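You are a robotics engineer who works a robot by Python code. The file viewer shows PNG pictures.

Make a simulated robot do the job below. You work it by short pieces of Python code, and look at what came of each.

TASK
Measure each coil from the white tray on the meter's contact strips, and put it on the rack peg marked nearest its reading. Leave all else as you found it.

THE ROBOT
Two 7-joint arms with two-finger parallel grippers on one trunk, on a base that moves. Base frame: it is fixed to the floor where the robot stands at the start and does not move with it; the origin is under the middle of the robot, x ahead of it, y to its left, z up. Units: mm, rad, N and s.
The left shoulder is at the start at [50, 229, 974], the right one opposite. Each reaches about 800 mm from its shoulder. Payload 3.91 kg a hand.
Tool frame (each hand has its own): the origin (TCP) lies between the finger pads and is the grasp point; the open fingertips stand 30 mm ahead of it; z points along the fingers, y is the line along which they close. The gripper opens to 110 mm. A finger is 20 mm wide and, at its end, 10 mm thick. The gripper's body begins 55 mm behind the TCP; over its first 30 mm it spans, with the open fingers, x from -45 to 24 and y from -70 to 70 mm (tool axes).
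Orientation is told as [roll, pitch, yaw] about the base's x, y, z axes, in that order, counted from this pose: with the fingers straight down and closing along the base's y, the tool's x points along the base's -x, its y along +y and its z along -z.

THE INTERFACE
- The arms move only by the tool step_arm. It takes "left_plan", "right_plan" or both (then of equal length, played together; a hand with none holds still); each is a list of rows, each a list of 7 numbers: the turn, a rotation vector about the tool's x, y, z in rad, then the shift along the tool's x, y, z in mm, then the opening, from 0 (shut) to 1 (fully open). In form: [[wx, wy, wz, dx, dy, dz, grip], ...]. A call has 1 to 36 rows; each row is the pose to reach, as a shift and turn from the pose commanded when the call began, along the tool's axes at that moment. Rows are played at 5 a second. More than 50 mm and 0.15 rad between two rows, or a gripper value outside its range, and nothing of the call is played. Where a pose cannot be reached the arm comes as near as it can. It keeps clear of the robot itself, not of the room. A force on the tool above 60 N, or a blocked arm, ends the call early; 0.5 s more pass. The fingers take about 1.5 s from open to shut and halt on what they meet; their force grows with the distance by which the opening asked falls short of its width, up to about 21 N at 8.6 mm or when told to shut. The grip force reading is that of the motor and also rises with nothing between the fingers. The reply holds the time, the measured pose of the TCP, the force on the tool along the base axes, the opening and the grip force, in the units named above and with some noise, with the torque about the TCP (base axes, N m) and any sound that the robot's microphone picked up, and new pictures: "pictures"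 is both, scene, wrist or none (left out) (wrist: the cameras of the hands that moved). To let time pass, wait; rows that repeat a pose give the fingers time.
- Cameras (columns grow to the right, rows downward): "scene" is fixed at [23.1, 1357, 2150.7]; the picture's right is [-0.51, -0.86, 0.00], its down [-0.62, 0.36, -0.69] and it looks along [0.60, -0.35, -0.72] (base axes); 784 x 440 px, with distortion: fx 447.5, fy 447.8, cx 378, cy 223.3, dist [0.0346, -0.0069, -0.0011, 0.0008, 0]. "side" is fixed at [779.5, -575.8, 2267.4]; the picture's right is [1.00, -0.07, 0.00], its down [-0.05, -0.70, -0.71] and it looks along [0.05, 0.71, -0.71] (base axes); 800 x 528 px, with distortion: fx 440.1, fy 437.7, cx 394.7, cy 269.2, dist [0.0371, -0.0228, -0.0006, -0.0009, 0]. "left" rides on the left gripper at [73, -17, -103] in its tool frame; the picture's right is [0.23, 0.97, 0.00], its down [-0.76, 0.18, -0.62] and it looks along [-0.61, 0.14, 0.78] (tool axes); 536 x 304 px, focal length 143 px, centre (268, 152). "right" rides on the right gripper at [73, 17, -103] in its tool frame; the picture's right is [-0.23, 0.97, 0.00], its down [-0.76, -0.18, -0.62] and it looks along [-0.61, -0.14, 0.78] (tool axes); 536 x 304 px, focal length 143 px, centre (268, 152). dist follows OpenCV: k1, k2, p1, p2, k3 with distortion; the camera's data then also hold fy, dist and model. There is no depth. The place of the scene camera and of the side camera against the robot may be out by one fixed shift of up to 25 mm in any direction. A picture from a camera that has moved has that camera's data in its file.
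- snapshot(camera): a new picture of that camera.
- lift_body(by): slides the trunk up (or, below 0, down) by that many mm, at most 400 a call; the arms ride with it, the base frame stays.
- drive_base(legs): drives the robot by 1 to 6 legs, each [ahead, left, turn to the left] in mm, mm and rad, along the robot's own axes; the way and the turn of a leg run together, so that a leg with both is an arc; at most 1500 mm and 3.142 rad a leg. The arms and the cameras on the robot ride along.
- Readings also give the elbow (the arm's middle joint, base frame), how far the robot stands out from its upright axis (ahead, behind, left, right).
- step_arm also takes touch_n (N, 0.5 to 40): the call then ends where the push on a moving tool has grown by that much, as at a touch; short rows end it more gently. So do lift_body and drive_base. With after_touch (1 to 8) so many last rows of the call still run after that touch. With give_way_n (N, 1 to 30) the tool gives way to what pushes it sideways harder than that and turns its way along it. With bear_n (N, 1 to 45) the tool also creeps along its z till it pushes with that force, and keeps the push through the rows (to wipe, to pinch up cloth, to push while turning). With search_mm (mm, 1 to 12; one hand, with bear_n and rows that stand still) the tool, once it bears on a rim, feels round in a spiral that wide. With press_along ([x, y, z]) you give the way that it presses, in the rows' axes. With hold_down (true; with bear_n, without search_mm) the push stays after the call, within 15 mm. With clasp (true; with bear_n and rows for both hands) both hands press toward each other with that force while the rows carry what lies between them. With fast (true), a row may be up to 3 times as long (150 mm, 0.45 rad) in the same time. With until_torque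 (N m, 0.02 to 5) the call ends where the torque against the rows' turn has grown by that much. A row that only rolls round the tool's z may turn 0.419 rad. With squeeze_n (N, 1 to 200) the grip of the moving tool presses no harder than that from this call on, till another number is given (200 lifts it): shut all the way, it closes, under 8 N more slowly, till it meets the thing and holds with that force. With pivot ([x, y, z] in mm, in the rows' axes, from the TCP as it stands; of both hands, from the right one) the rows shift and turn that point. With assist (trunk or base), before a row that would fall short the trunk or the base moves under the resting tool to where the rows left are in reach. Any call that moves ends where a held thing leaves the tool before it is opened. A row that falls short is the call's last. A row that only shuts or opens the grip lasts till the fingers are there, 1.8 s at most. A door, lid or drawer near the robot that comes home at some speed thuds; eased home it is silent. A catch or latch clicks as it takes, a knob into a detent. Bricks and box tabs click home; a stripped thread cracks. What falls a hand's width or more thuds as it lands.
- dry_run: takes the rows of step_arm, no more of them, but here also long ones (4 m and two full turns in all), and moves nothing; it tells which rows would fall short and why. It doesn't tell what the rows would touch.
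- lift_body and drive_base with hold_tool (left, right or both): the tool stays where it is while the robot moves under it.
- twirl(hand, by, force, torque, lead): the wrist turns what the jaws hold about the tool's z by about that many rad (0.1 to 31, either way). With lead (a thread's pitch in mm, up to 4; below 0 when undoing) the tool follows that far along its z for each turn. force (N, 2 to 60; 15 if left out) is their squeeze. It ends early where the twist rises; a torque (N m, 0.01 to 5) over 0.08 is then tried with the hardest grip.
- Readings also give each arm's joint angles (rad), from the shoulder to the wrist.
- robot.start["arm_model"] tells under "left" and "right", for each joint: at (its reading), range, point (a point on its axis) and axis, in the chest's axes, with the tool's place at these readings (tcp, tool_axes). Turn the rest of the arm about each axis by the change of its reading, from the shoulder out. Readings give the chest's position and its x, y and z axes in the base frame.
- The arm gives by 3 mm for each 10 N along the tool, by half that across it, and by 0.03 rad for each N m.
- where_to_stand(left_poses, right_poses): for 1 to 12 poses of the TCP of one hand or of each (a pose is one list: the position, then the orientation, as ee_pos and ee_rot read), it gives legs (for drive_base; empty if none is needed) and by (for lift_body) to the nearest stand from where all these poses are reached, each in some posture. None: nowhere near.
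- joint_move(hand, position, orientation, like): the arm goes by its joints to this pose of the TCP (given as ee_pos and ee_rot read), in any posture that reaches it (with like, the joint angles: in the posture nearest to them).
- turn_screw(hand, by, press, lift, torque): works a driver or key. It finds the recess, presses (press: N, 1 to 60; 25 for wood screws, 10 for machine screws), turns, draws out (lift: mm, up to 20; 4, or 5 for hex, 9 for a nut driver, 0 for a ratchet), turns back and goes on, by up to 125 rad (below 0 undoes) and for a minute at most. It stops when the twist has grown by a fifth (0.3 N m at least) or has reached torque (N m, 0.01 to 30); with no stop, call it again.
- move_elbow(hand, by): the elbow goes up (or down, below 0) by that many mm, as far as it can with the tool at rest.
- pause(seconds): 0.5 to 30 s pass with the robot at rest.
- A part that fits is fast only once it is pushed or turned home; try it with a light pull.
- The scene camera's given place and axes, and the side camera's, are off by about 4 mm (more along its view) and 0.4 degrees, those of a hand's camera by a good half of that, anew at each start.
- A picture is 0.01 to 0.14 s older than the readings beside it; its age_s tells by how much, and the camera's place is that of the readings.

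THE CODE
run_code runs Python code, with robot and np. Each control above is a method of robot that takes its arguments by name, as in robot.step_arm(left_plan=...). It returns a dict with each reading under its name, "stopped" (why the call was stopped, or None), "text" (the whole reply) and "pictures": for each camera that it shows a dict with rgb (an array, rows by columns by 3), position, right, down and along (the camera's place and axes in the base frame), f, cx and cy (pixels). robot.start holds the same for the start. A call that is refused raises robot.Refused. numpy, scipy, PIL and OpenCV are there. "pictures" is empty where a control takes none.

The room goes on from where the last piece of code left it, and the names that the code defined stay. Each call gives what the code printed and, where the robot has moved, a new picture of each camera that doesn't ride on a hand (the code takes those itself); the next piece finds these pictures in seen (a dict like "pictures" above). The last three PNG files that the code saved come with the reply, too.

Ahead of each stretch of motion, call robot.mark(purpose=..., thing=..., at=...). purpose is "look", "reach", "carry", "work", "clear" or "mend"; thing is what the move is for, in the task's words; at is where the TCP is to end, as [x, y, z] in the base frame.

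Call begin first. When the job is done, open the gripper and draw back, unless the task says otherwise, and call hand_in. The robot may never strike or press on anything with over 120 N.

Request:
begin()

```text
The code runs in /workdir/runs/start0.
clock: 0.0
left_ee_pos: [435.6, 232.0, 868.8]
left_ee_rot: [-0.002, 0.001, -0.001]
left_contact_force: [0.0, -0.2, -0.5]
left_torque: [-0.01, 0.0, 0.01]
left_finger_gap: 109.9
left_gripper_force: 0.1
left_joint angles: [1.33, 0.834, -0.979, 1.871, 1.531, -2.011, 0.979]
left_elbow: [268.9, 447.7, 933.5]
right_ee_pos: [410.9, -182.2, 954.1]
right_ee_rot: [-0.001, 0.0, 0.0]
right_contact_force: [0.2, 0.7, -0.4]
right_torque: [-0.01, 0.01, 0.01]
right_finger_gap: 109.9
right_gripper_force: 0.0
right_joint angles: [1.695, 0.737, -1.166, 1.841, -1.333, 2.011, -1.963]
right_elbow: [288.1, -422.6, 1010.2]
trunk travel left (down, up): [-194.0, 309.0]
robot x, y, heading: [-1.8, -0.6, 0.001]
stands out: [482.0, 295.0, 520.0, 493.0]
chest position: [0.6, -0.8, 975.1]
chest axes: [[1.0, 0.0, 0.0], [0.0, 1.0, 0.0], [0.0, 0.0, 1.0]]
at 0 s; pictures: scene, side
```

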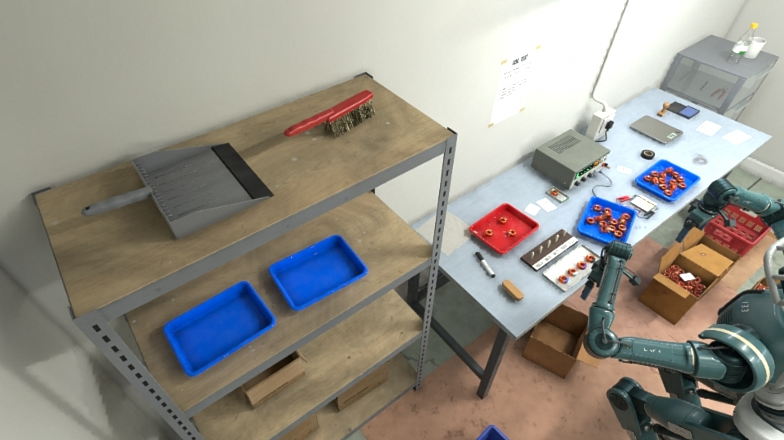

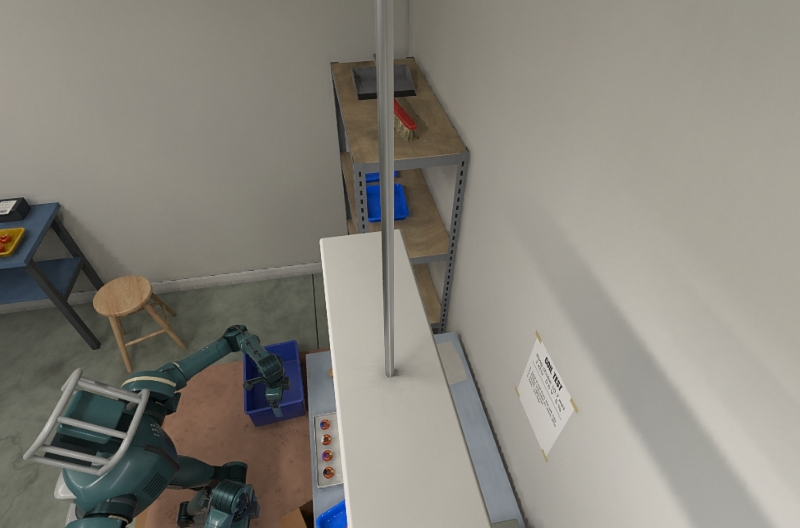

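```python
from PIL import Image
import cv2, json
print(robot.start.keys())
print(robot.start['arm_model'])
def save(p,name,crop=None,s=1):
    im=Image.fromarray(p['rgb'] if isinstance(p,dict) else p)
    if crop: im=im.crop(crop)
    if s!=1: im=im.resize((int(im.width*s),int(im.height*s)),Image.LANCZOS)
    im.save(name)
sc=robot.snapshot(camera='scene')
print(sc['text'])
P=sc['pictures']['scene']
print({k:v for k,v in P.items() if k!='rgb'})
save(P,'a.png',(440,90,784,330),4)
L=robot.snapshot(camera='left')['pictures']['left']
R=robot.snapshot(camera='right')['pictures']['right']
print({k:v for k,v in L.items() if k!='rgb'})
save(L,'b.png',s=2.5);save(R,'c.png',s=2.5)
```

```text
dict_keys(['stopped', 'text', 'clock', 'left_ee_pos', 'left_ee_rot', 'left_contact_force', 'left_torque', 'left_finger_gap', 'left_gripper_force', 'left_joint angles', 'left_elbow', 'right_ee_pos', 'right_ee_rot', 'right_contact_force', 'right_torque', 'right_finger_gap', 'right_gripper_force', 'right_joint angles', 'right_elbow', 'trunk travel left (down, up)', 'robot x, y, heading', 'stands out', 'chest position', 'chest axes', 'pictures', 'arm_model'])
{'left': {'at': [1.33046, 0.83392, -0.97878, 1.87012, 1.53083, -2.0101, 0.97913], 'range': [[-1.15192, 2.96706], [-0.40143, 2.56563], [-2.56563, 2.56563], [0.03491, 2.51327], [-2.86234, 2.86234], [-2.00713, 2.00713], [-3.00197, 3.00197]], 'point': [[50.0, 164.6, 0.0], [50.0, 229.0, 0.0], [110.7, 297.9, -14.9], [266.9, 447.4, -41.7], [332.2, 386.2, -1.6], [435.1, 232.9, 85.2], [435.1, 232.9, 30.2]], 'axis': [[0.0, -1.0, 0.0], [0.2381, 0.0, 0.9712], [-0.6526, -0.7406, 0.16], [0.2038, -0.375, -0.9043], [-0.5048, 0.7512, -0.4253], [-0.83, -0.5578, 0.0], [0.0, 0.0, 1.0]], 'slides': [False, False, False, False, False, False, False], 'tcp': [435.1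, 232.9, -104.8], 'tool_axes': [[-1.0, 0.0, 0.0], [0.0, 1.0, 0.0], [0.0, 0.0, -1.0]]}, 'right': {'at': [1.69437, 0.73566, -1.16605, 1.84185, -1.33326, 2.00992, -1.96332], 'range': [[-1.15192, 2.96706], [-0.40143, 2.56563], [-2.56563, 2.56563], [0.03491, 2.51327], [-2.86234, 2.86234], [-2.00713, 2.00713], [-3.00197, 3.00197]], 'point': [[50.0, -164.6, 0.0], [50.0, -229.0, 0.0], [118.4, -291.4, 8.5], [289.4, -423.4, 37.7], [339.8, -352.4, 82.7], [410.4, -181.8, 169.5], [410.4, -181.8, 114.5]], 'axis': [[0.0, -1.0, 0.0], [0.1232, 0.0, -0.9924], [0.7357, -0.6711, 0.0914], [-0.3755, -0.2919, 0.8797], [0.3461, 0.8363, 0.4252], [-0.924, 0.3824, 0.0], [0.0, 0.0, -1.0]], 'slides': [False, False, False, False, False, False, False], 'tcp': [410.4, -181.8, -20.5], 'tool_axes': [[-1.0, -0.0001, 0.0], [-0.0001, 1.0, 0.0], [0.0, 0.0, -1.0]]}}
taken
{'position': array([  23.1, 1357. , 2150.7]), 'right': array([-0.5059, -0.8626,  0.    ]), 'down': array([-0.6215,  0.3644, -0.6935]), 'along': array([ 0.5982, -0.3508, -0.7204]), 'f': 447.5, 'cx': 378.0, 'cy': 223.3, 'fy': 447.8, 'dist': array([ 0.0346, -0.0069, -0.0011,  0.0008,  0.    ]), 'model': 'radial', 'age_s': 0.027}
{'position': array([360.6, 215.4, 972. ]), 'right': array([-2.275e-01,  9.737e-01,  4.000e-04]), 'down': array([0.7612, 0.1777, 0.6237]), 'along': array([ 0.6072,  0.1422, -0.7816]), 'f': 143.2, 'cx': 268.0, 'cy': 152.0, 'age_s': 0.043}
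at 0 s; pictures: a.png, b.png, c.png
```

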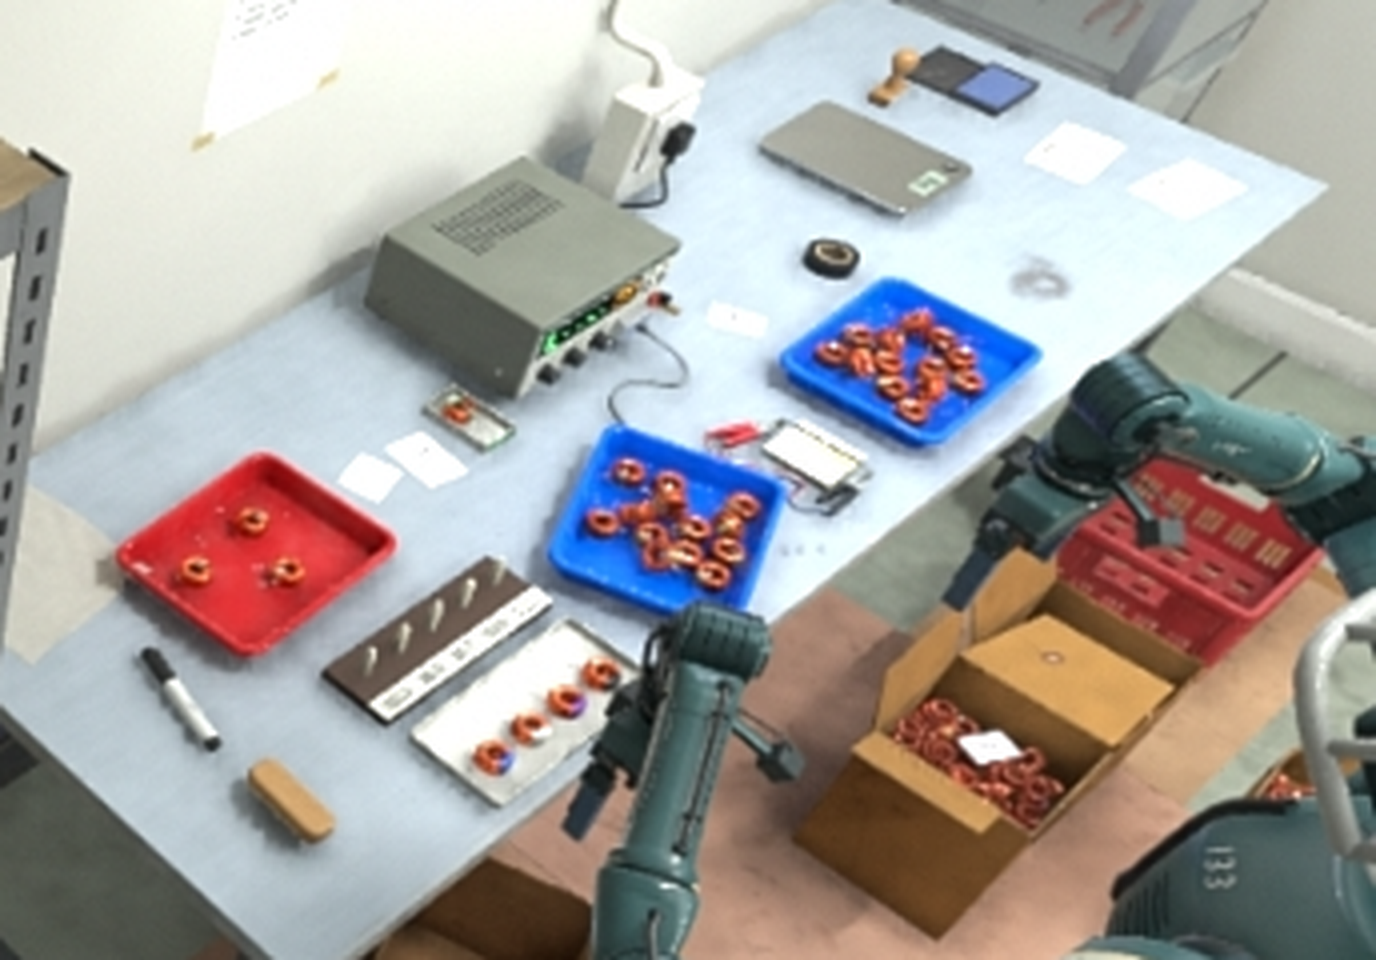

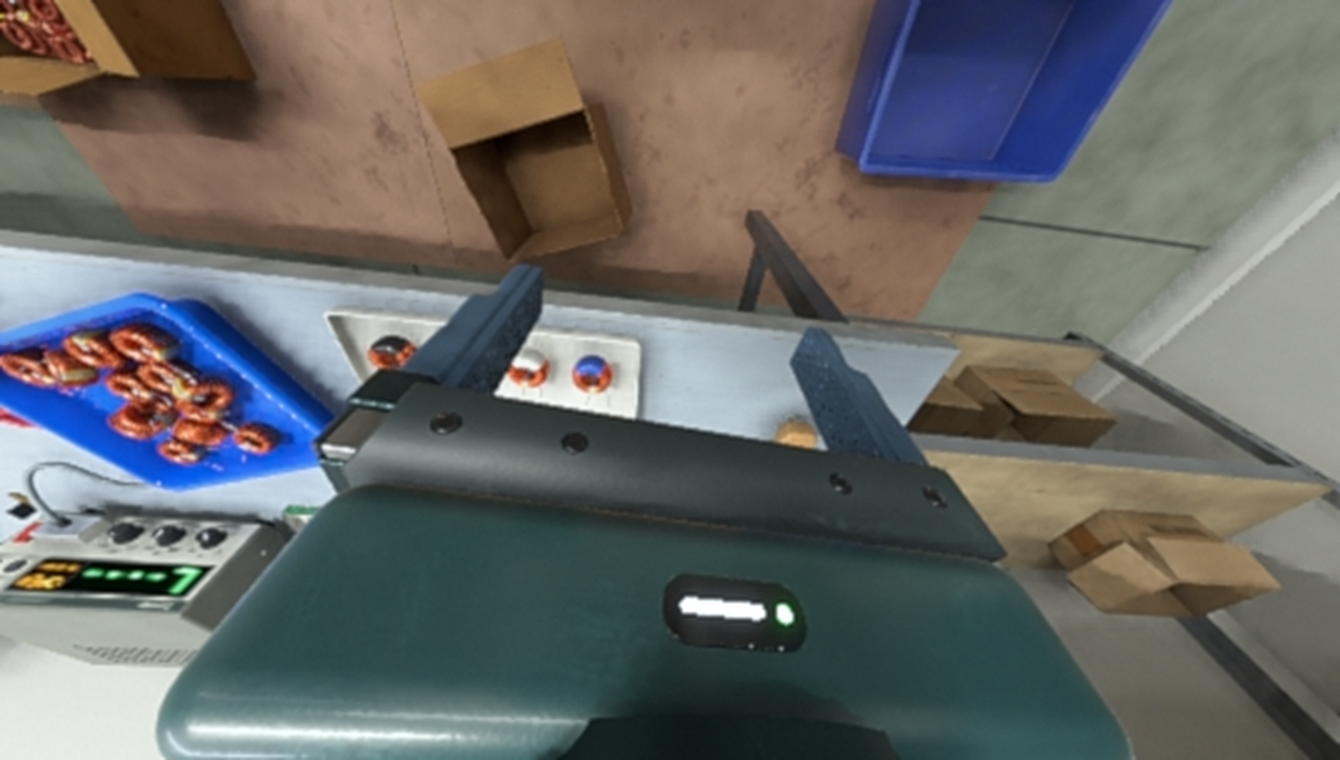

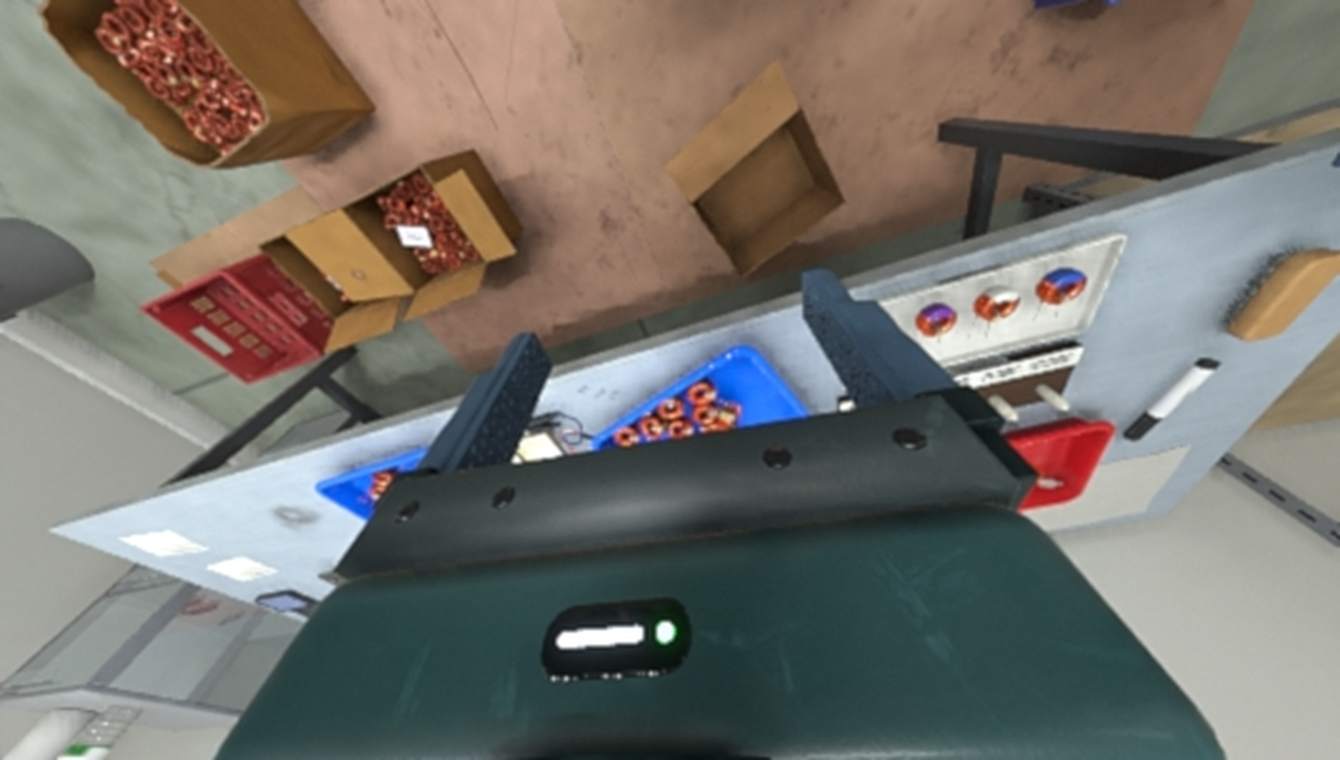

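```python
def avg(cam,n=6):
    ps=[robot.snapshot(camera=cam)['pictures'][cam] for i in range(n)]
    p=dict(ps[-1]); p['rgb']=np.mean([q['rgb'].astype(float) for q in ps],0).round().astype(np.uint8)
    return p
S=avg('side'); P=avg('scene')
print({k:v for k,v in S.items() if k!='rgb'})
src=np.float32([[538,333],[576,408],[546,459],[516,388]])
dst=np.float32([[0,0],[600,0],[600,800],[0,800]])
H=cv2.getPerspectiveTransform(src,dst)
w=cv2.warpPerspective(S['rgb'],H,(600,800),flags=cv2.INTER_CUBIC)
src=np.float32([[503,63],[538,46],[524,106],[490,126]])
H=cv2.getPerspectiveTransform(src,dst)
w2=cv2.warpPerspective(P['rgb'],H,(600,800),flags=cv2.INTER_CUBIC)
save(np.hstack([w,w2]),'a.png')
save(S,'b.png',(290,390,370,528),7)
save(P,'c.png',(510,170,680,300),8)
```

```text
{'position': array([ 779.5, -575.8, 2267.4]), 'right': array([ 0.9973, -0.074 ,  0.    ]), 'down': array([-0.0522, -0.7045, -0.7078]), 'along': array([ 0.0523,  0.7058, -0.7064]), 'f': 440.1, 'cx': 394.7, 'cy': 269.2, 'fy': 437.7, 'dist': array([ 0.0371, -0.0228, -0.0006, -0.0009,  0.    ]), 'model': 'radial', 'age_s': 0.024}
at 0 s; pictures: a.png, b.png, c.png
```

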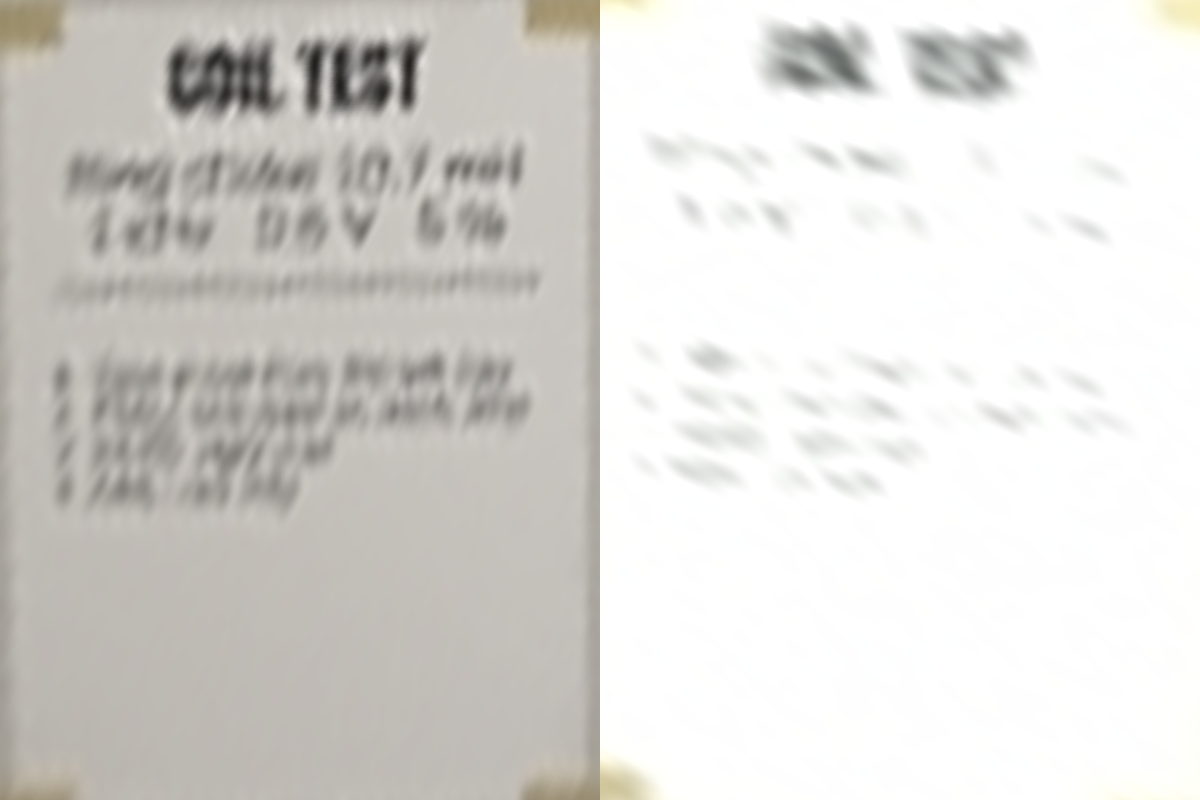

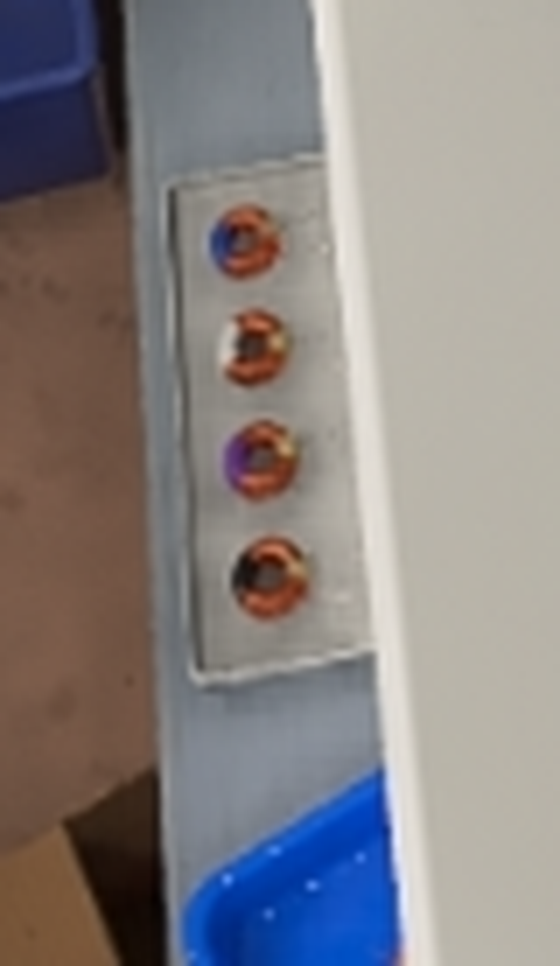

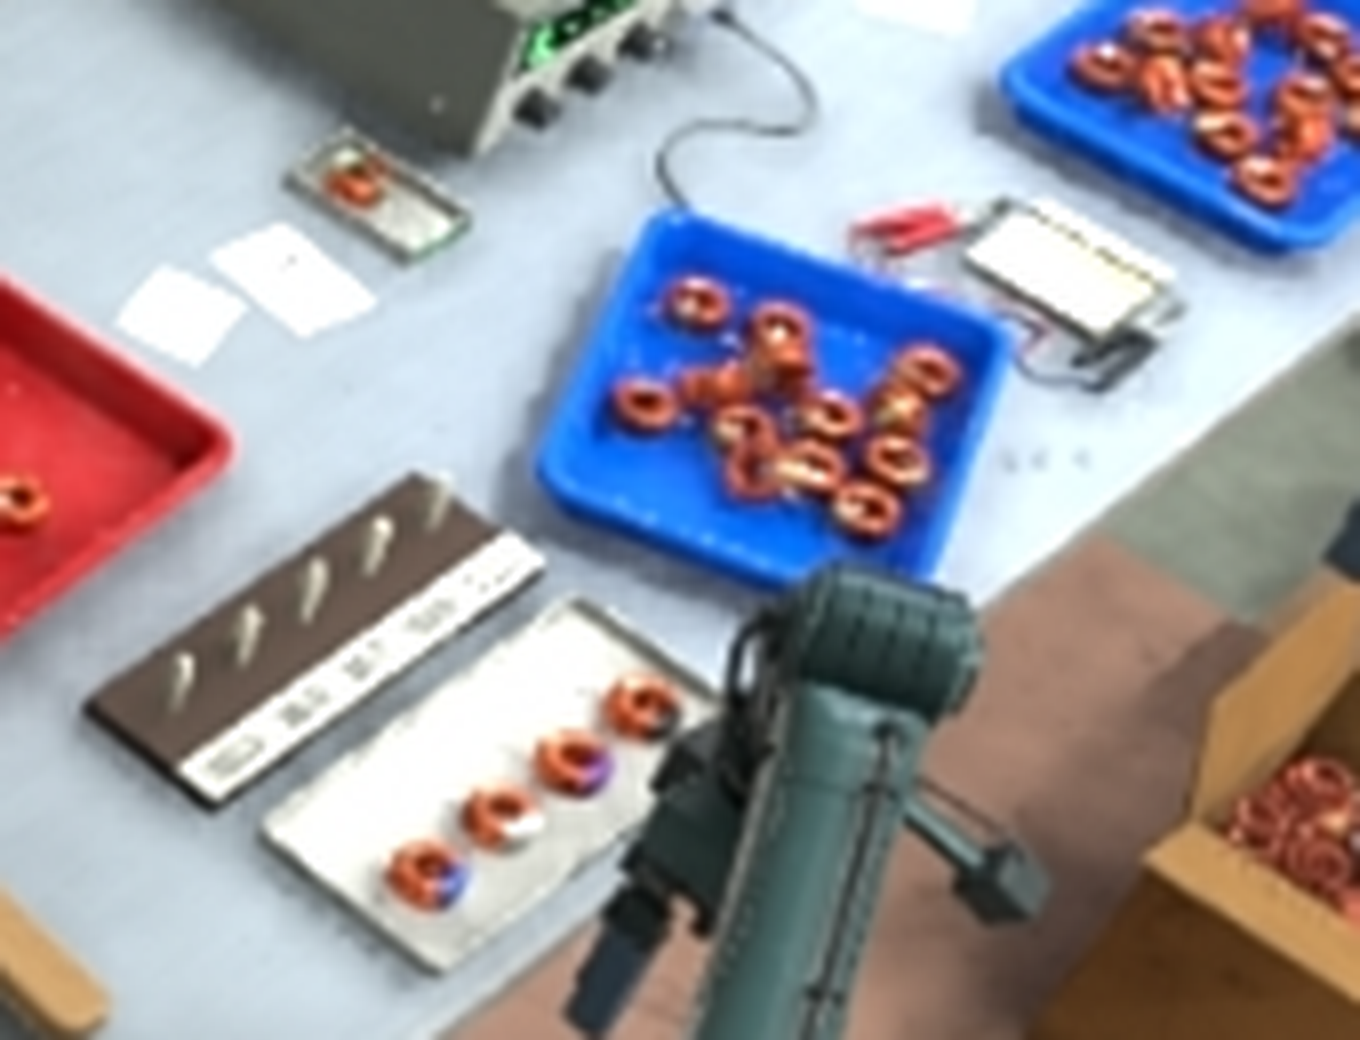

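```python
L=avg('left'); R=avg('right')
def ray(p,u,v):
    f=p['f']; fy=p.get('fy',f)
    if 'dist' in p:
        K=np.array([[f,0,p['cx']],[0,fy,p['cy']],[0,0,1]])
        x,y=cv2.undistortPoints(np.array([[[u,v]]],float),K,np.array(p['dist']))[0,0]
    else: x,y=(u-p['cx'])/f,(v-p['cy'])/fy
    d=x*np.array(p['right'])+y*np.array(p['down'])+np.array(p['along'])
    return np.array(p['position'],float),d/np.linalg.norm(d)
def onz(p,u,v,z):
    o,d=ray(p,u,v); return o+d*(z-o[2])/d[2]
def tri(*obs):
    A=np.zeros((3,3));b=np.zeros(3);rs=[ray(*o) for o in obs]
    for o,d in rs:
        M=np.eye(3)-np.outer(d,d);A+=M;b+=M@o
    x=np.linalg.solve(A,b)
    return x.round(1),[round(float(np.linalg.norm(np.cross(x-o,d))),1) for o,d in rs]
def proj(p,X):
    X=np.asarray(X,float); D=X-np.array(p['position'])
    x=D@np.array(p['right']);y=D@np.array(p['down']);z=D@np.array(p['along'])
    x=x/z;y=y/z
    if 'dist' in p:
        k1,k2,p1,p2,k3=p['dist'];r2=x*x+y*y;k=1+k1*r2+k2*r2*r2+k3*r2**3
        x,y=x*k+2*p1*x*y+p2*(r2+2*x*x),y*k+p1*(r2+2*y*y)+2*p2*x*y
    return np.stack([p['f']*x+p['cx'],p.get('fy',p['f'])*y+p['cy']],-1)
def zoom(p,crop,s,name=None,step=10):
    a=p['rgb'] if isinstance(p,dict) else p
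    x0,y0,x1,y1=crop
    im=cv2.resize(a[y0:y1,x0:x1],None,fx=s,fy=s,interpolation=cv2.INTER_CUBIC)
    im=np.ascontiguousarray(im)
    for x in range((x0//step+1)*step,x1,step):
        X=int((x-x0+.5)*s); cv2.line(im,(X,0),(X,8),(255,255,0),1); cv2.putText(im,str(x),(X-12,20),0,.4,(255,255,0),1)
    for y in range((y0//step+1)*step,y1,step):
        Y=int((y-y0+.5)*s); cv2.line(im,(0,Y),(8,Y),(255,255,0),1); cv2.putText(im,str(y),(10,Y+4),0,.4,(255,255,0),1)
    if name: Image.fromarray(im).save(name)
    return im
zoom(L,(120,110,280,180),8,'a.png'); zoom(R,(340,85,470,190),8,'b.png'); zoom(R,(180,140,270,200),10,'c.png')
print(tri((S,290+245/7-.5,390+241/7-.5),(P,510+427/8-.5,170+872/8-.5),(L,592/2.5-.5,373/2.5-.5),(R,1062/2.5-.5,286/2.5-.5)))
print(tri((L,592/2.5-.5,373/2.5-.5),(R,1062/2.5-.5,286/2.5-.5)))
print(tri((S,290+245/7-.5,390+241/7-.5),(P,510+427/8-.5,170+872/8-.5)))
```

```text
(array([576.7, 186.9, 713.3]), [1.3, 8.3, 7.0, 2.0])
(array([575.9, 189.7, 707.4]), [2.0, 2.0])
(array([579.8, 184.9, 720.9]), [1.5, 1.5])
at 0 s; pictures: a.png, b.png, c.png
```

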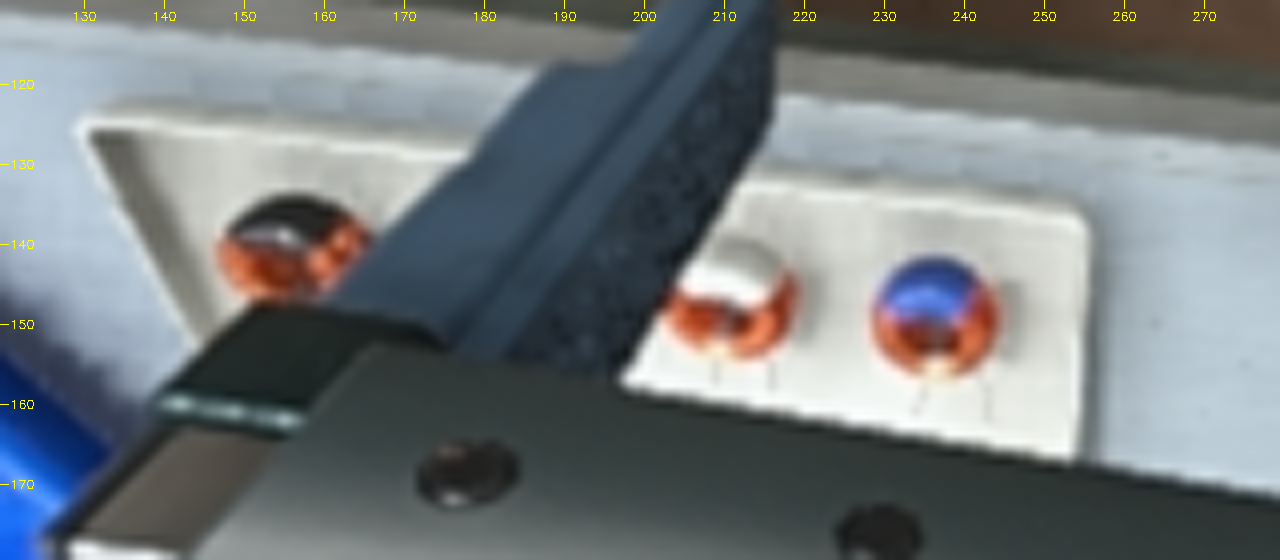

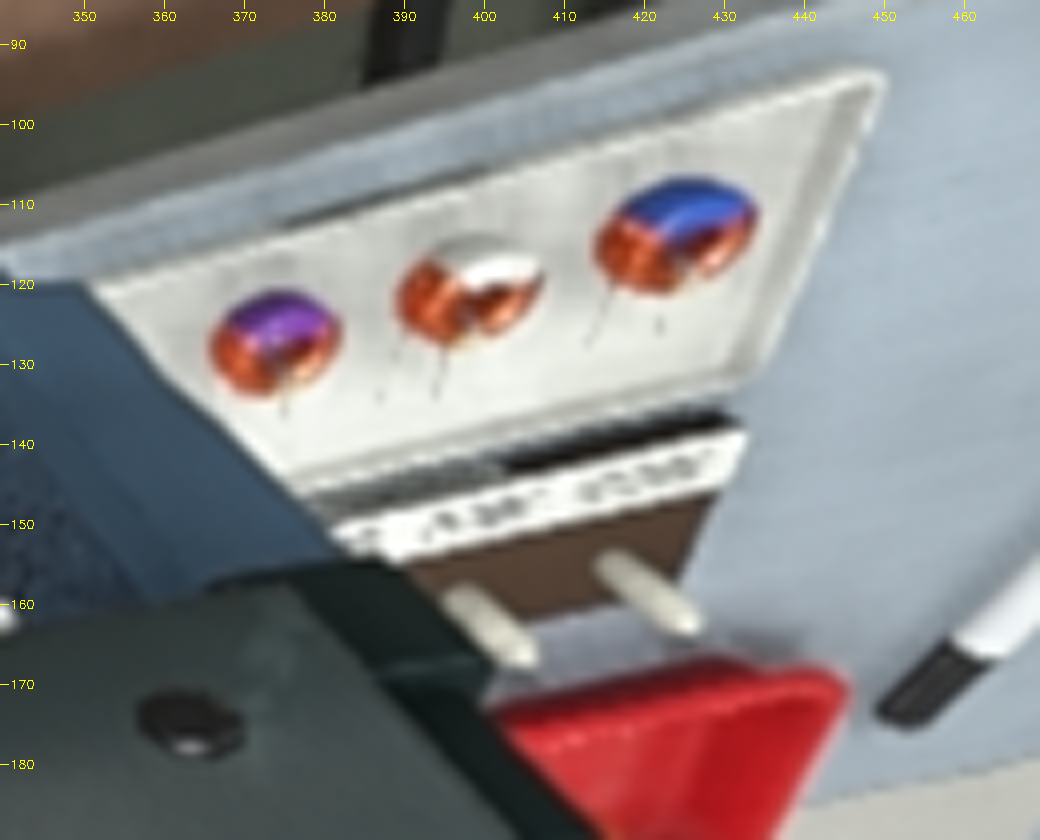

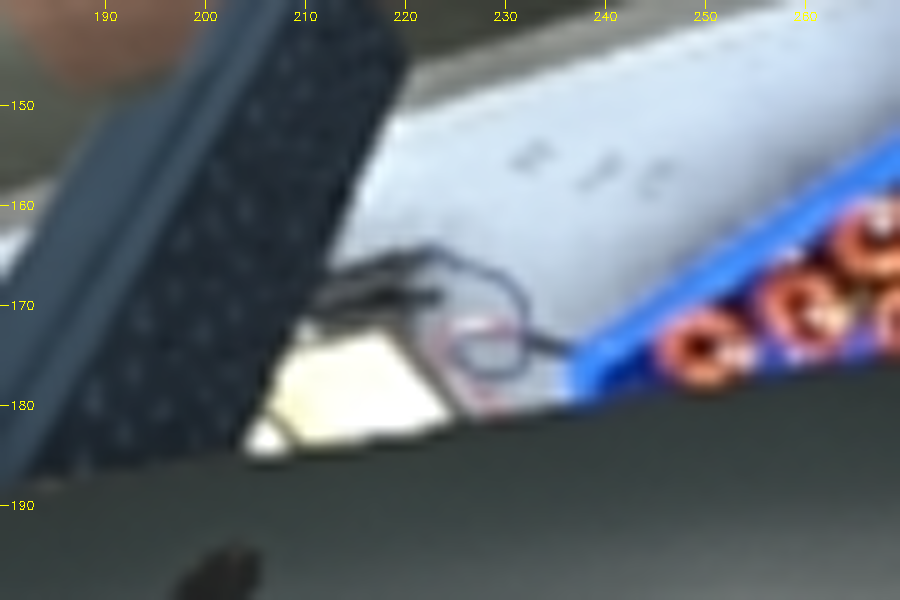

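```python
for nm,l,r,s,p in [('blue',(236.5,149),(424,114),(245,241),(427,872)),('white',(211,147),(398,120.7),(254,347),(501,818)),('corner',(255.5,136),(449,94),(168,187),(438,970))]:
    print(nm,tri((L,*l),(R,*r)),tri((S,290+s[0]/7-.5,390+s[1]/7-.5),(P,510+p[0]/8-.5,170+p[1]/8-.5)))
def ortho(p,z,x0,x1,y0,y1,s=2,name=None,step=50):
    # up = +x, left=+y
    xs=np.arange(x1,x0,-1/s); ys=np.arange(y1,y0,-1/s)
    Y,X=np.meshgrid(ys,xs)
    uv=proj(p,np.stack([X,Y,np.full_like(X,z)],-1)).astype(np.float32)
    im=cv2.remap(p['rgb'],uv[...,0],uv[...,1],cv2.INTER_CUBIC)
    for x in range(int(np.ceil(x0/step))*step,int(x1),step):
        r=int((x1-x)*s); cv2.line(im,(0,r),(12,r),(255,255,0),1); cv2.putText(im,str(x),(14,r+4),0,.45,(255,0,255),1)
        for y in range(int(np.ceil(y0/step))*step,int(y1),step):
            c=int((y1-y)*s); cv2.drawMarker(im,(c,r),(0,255,0),cv2.MARKER_CROSS,5,1)
    for y in range(int(np.ceil(y0/step))*step,int(y1),step):
        c=int((y1-y)*s); cv2.line(im,(c,0),(c,12),(255,255,0),1); cv2.putText(im,str(y),(c-14,26),0,.45,(255,0,255),1)
    if name: Image.fromarray(im).save(name)
    return im
SH=np.array([-4,5,-13.])
def fix(p):
    q=dict(p); q['position']=np.array(p['position'])+SH; return q
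ortho(fix(P),700,480,1150,-520,400,1.5,'a.png')
ortho(fix(P),705,530,830,-400,-100,4,'b.png',20)
zoom(P,(605,185,670,228),18,'c.png')
```

```text
blue (array([577. , 190.2, 706.5]), [1.7, 1.7]) (array([579.8, 184.9, 720.9]), [1.5, 1.5])
white (array([583.9, 132. , 706.1]), [0.9, 0.9]) (array([586.1, 127.9, 720.3]), [0.9, 0.9])
corner (array([534. , 227.3, 704.8]), [2.8, 2.8]) (array([537. , 220.6, 716.1]), [1.3, 1.3])
at 0 s; pictures: a.png, b.png, c.png
```

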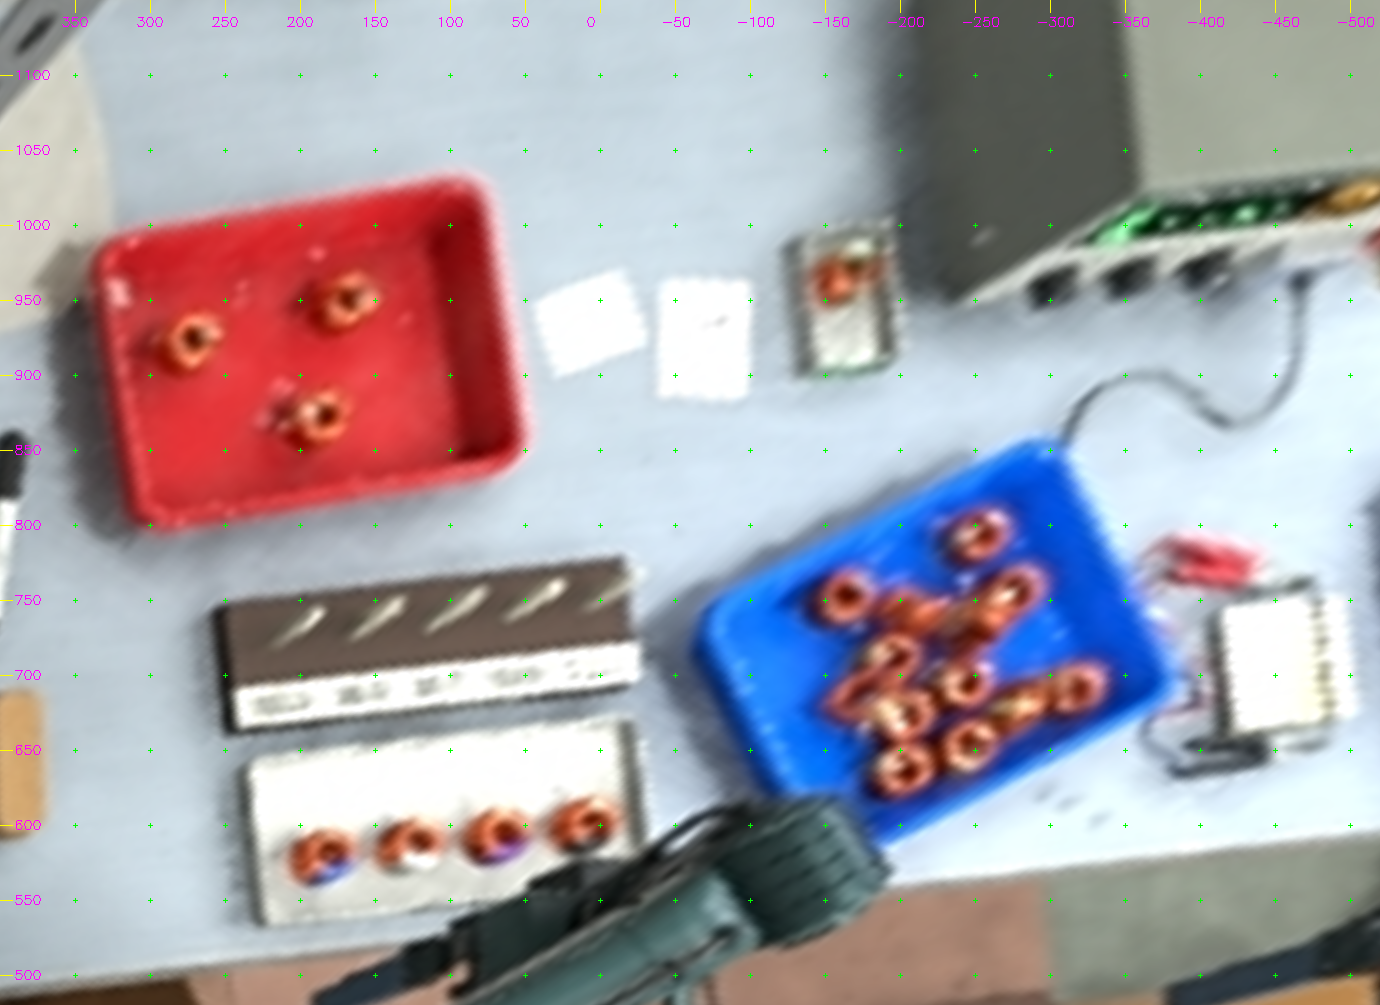

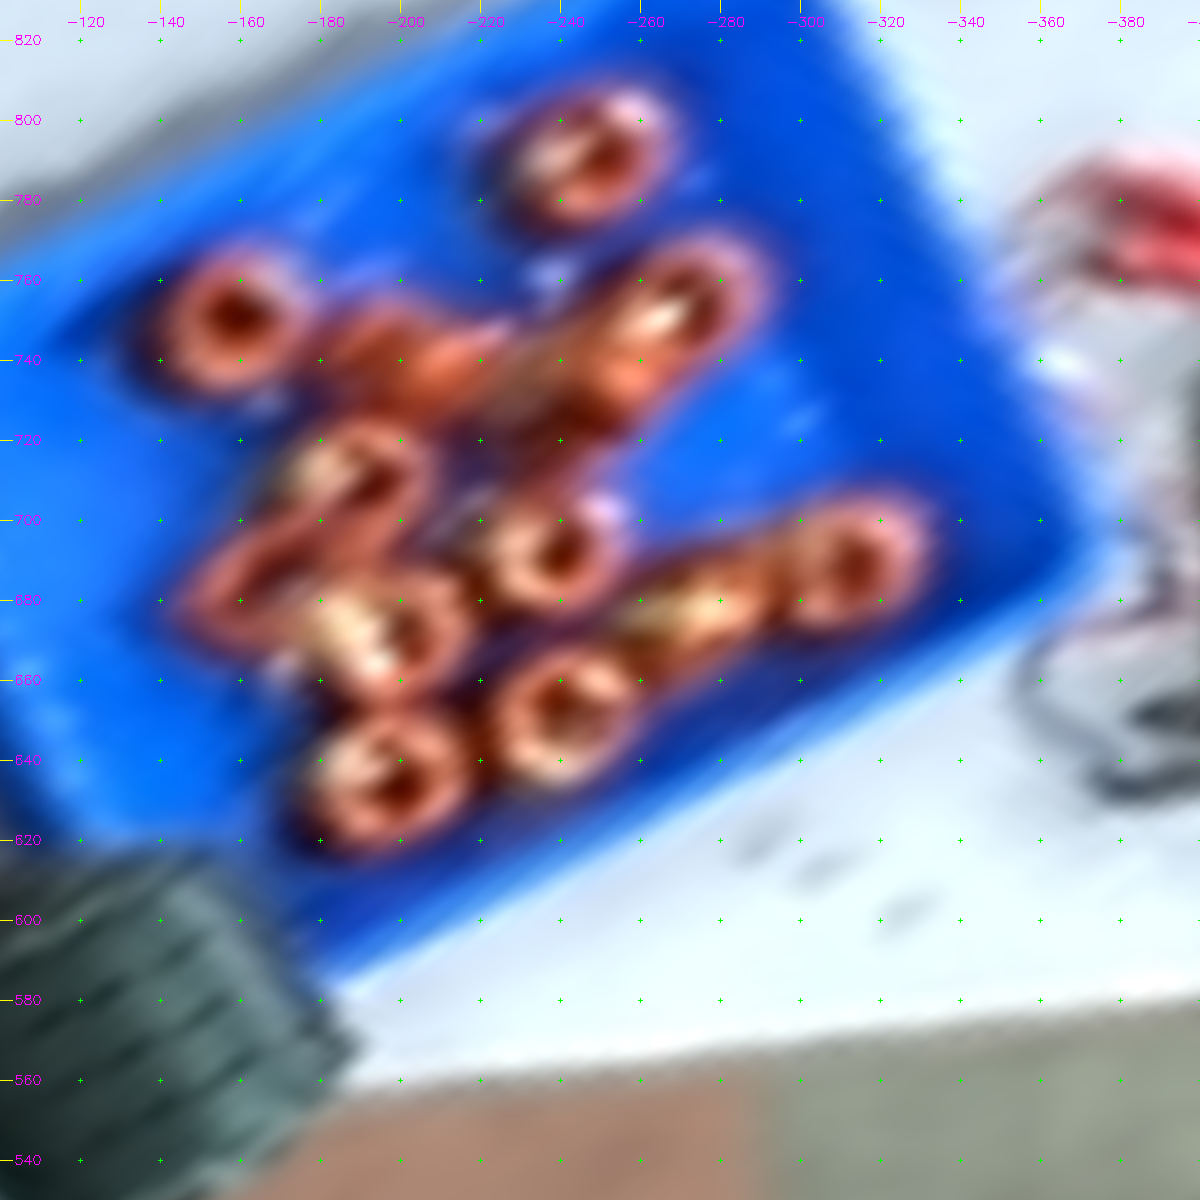

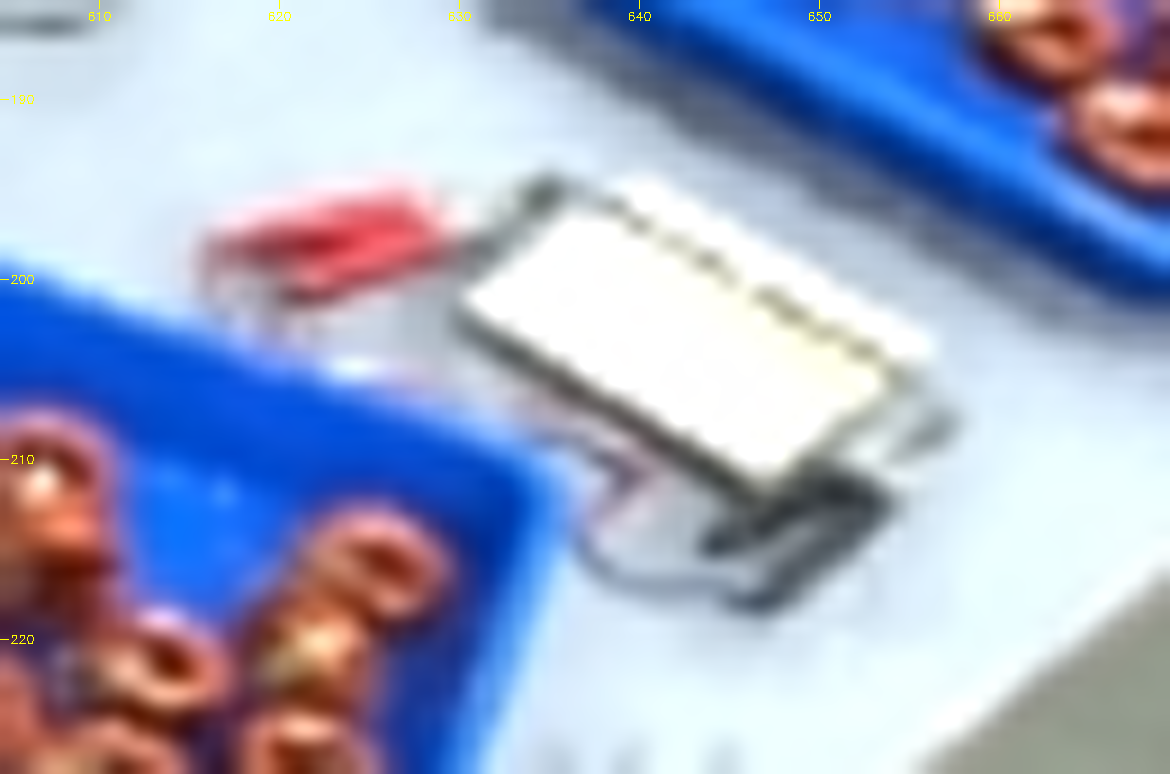

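```python
a=ortho(fix(P),0,-400,1100,-900,900,.6,None,100)
b=ortho(R,0,-400,1100,-900,900,.6,None,100)
c=ortho(L,0,-400,1100,-900,900,.6,None,100)
save(a,'a.png');save(b,'b.png');save(c,'c.png')
from scipy.spatial.transform import Rotation as Ro, Slerp
R0=np.diag([-1.,1,-1])
def rpy2R(r): return Ro.from_euler('xyz',r).as_matrix()@R0
def R2rpy(M): return Ro.from_matrix(M@R0.T).as_euler('xyz')
def ori(yaw,tilt,flip=True,roll=0):
    # tilt: fingers lean forward (toward heading yaw) by tilt deg; flip: camera on far/top side
    M=Ro.from_euler('z',yaw,degrees=True).as_matrix()@Ro.from_euler('x',roll,degrees=True).as_matrix()@Ro.from_euler('y',-tilt,degrees=True).as_matrix()@R0
    if flip: M=M@np.diag([-1.,-1,1])
    return M
def pose(p,M): return [float(v) for v in list(p)+list(R2rpy(M))]
print(ori(6,45).round(2))
for t1,t2 in [(45,0),(45,10),(40,10),(50,20)]:
    ps=[pose([577,190,712],ori(6,t1)),pose([597,12,712],ori(6,t1)),pose([722,215,720],ori(6,t1)),pose([722,215,790],ori(6,t1)),pose([745,0,720],ori(6,t1)),pose([670,-475,745],ori(6,t2)),pose([670,-475,800],ori(6,t2))]
    print(t1,t2,robot.where_to_stand(right_poses=ps))
```

```text
[[ 0.7   0.1   0.7 ]
 [ 0.07 -0.99  0.07]
 [ 0.71  0.   -0.71]]
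45 0 {'stopped': None, 'text': 'legs: [[75.0, -225.0, 0.0], [0.0, 0.0, 1.571]]\nby: 0.0', 'legs': [[75.0, -225.0, 0.0], [0.0, 0.0, 1.571]], 'by': 0.0, 'pictures': {}}
45 10 {'stopped': None, 'text': 'legs: [[75.0, -225.0, 0.0], [0.0, 0.0, 1.571]]\nby: 0.0', 'legs': [[75.0, -225.0, 0.0], [0.0, 0.0, 1.571]], 'by': 0.0, 'pictures': {}}
40 10 {'stopped': None, 'text': 'legs: [[75.0, -225.0, 0.0], [0.0, 0.0, 1.571]]\nby: 0.0', 'legs': [[75.0, -225.0, 0.0], [0.0, 0.0, 1.571]], 'by': 0.0, 'pictures': {}}
50 20 {'stopped': None, 'text': 'legs: [[0.0, -75.0, 0.0], [0.0, 0.0, 1.047]]\nby: 0.0', 'legs': [[0.0, -75.0, 0.0], [0.0, 0.0, 1.047]], 'by': 0.0, 'pictures': {}}
at 0 s; pictures: scene, side, a.png, b.png, c.png
```

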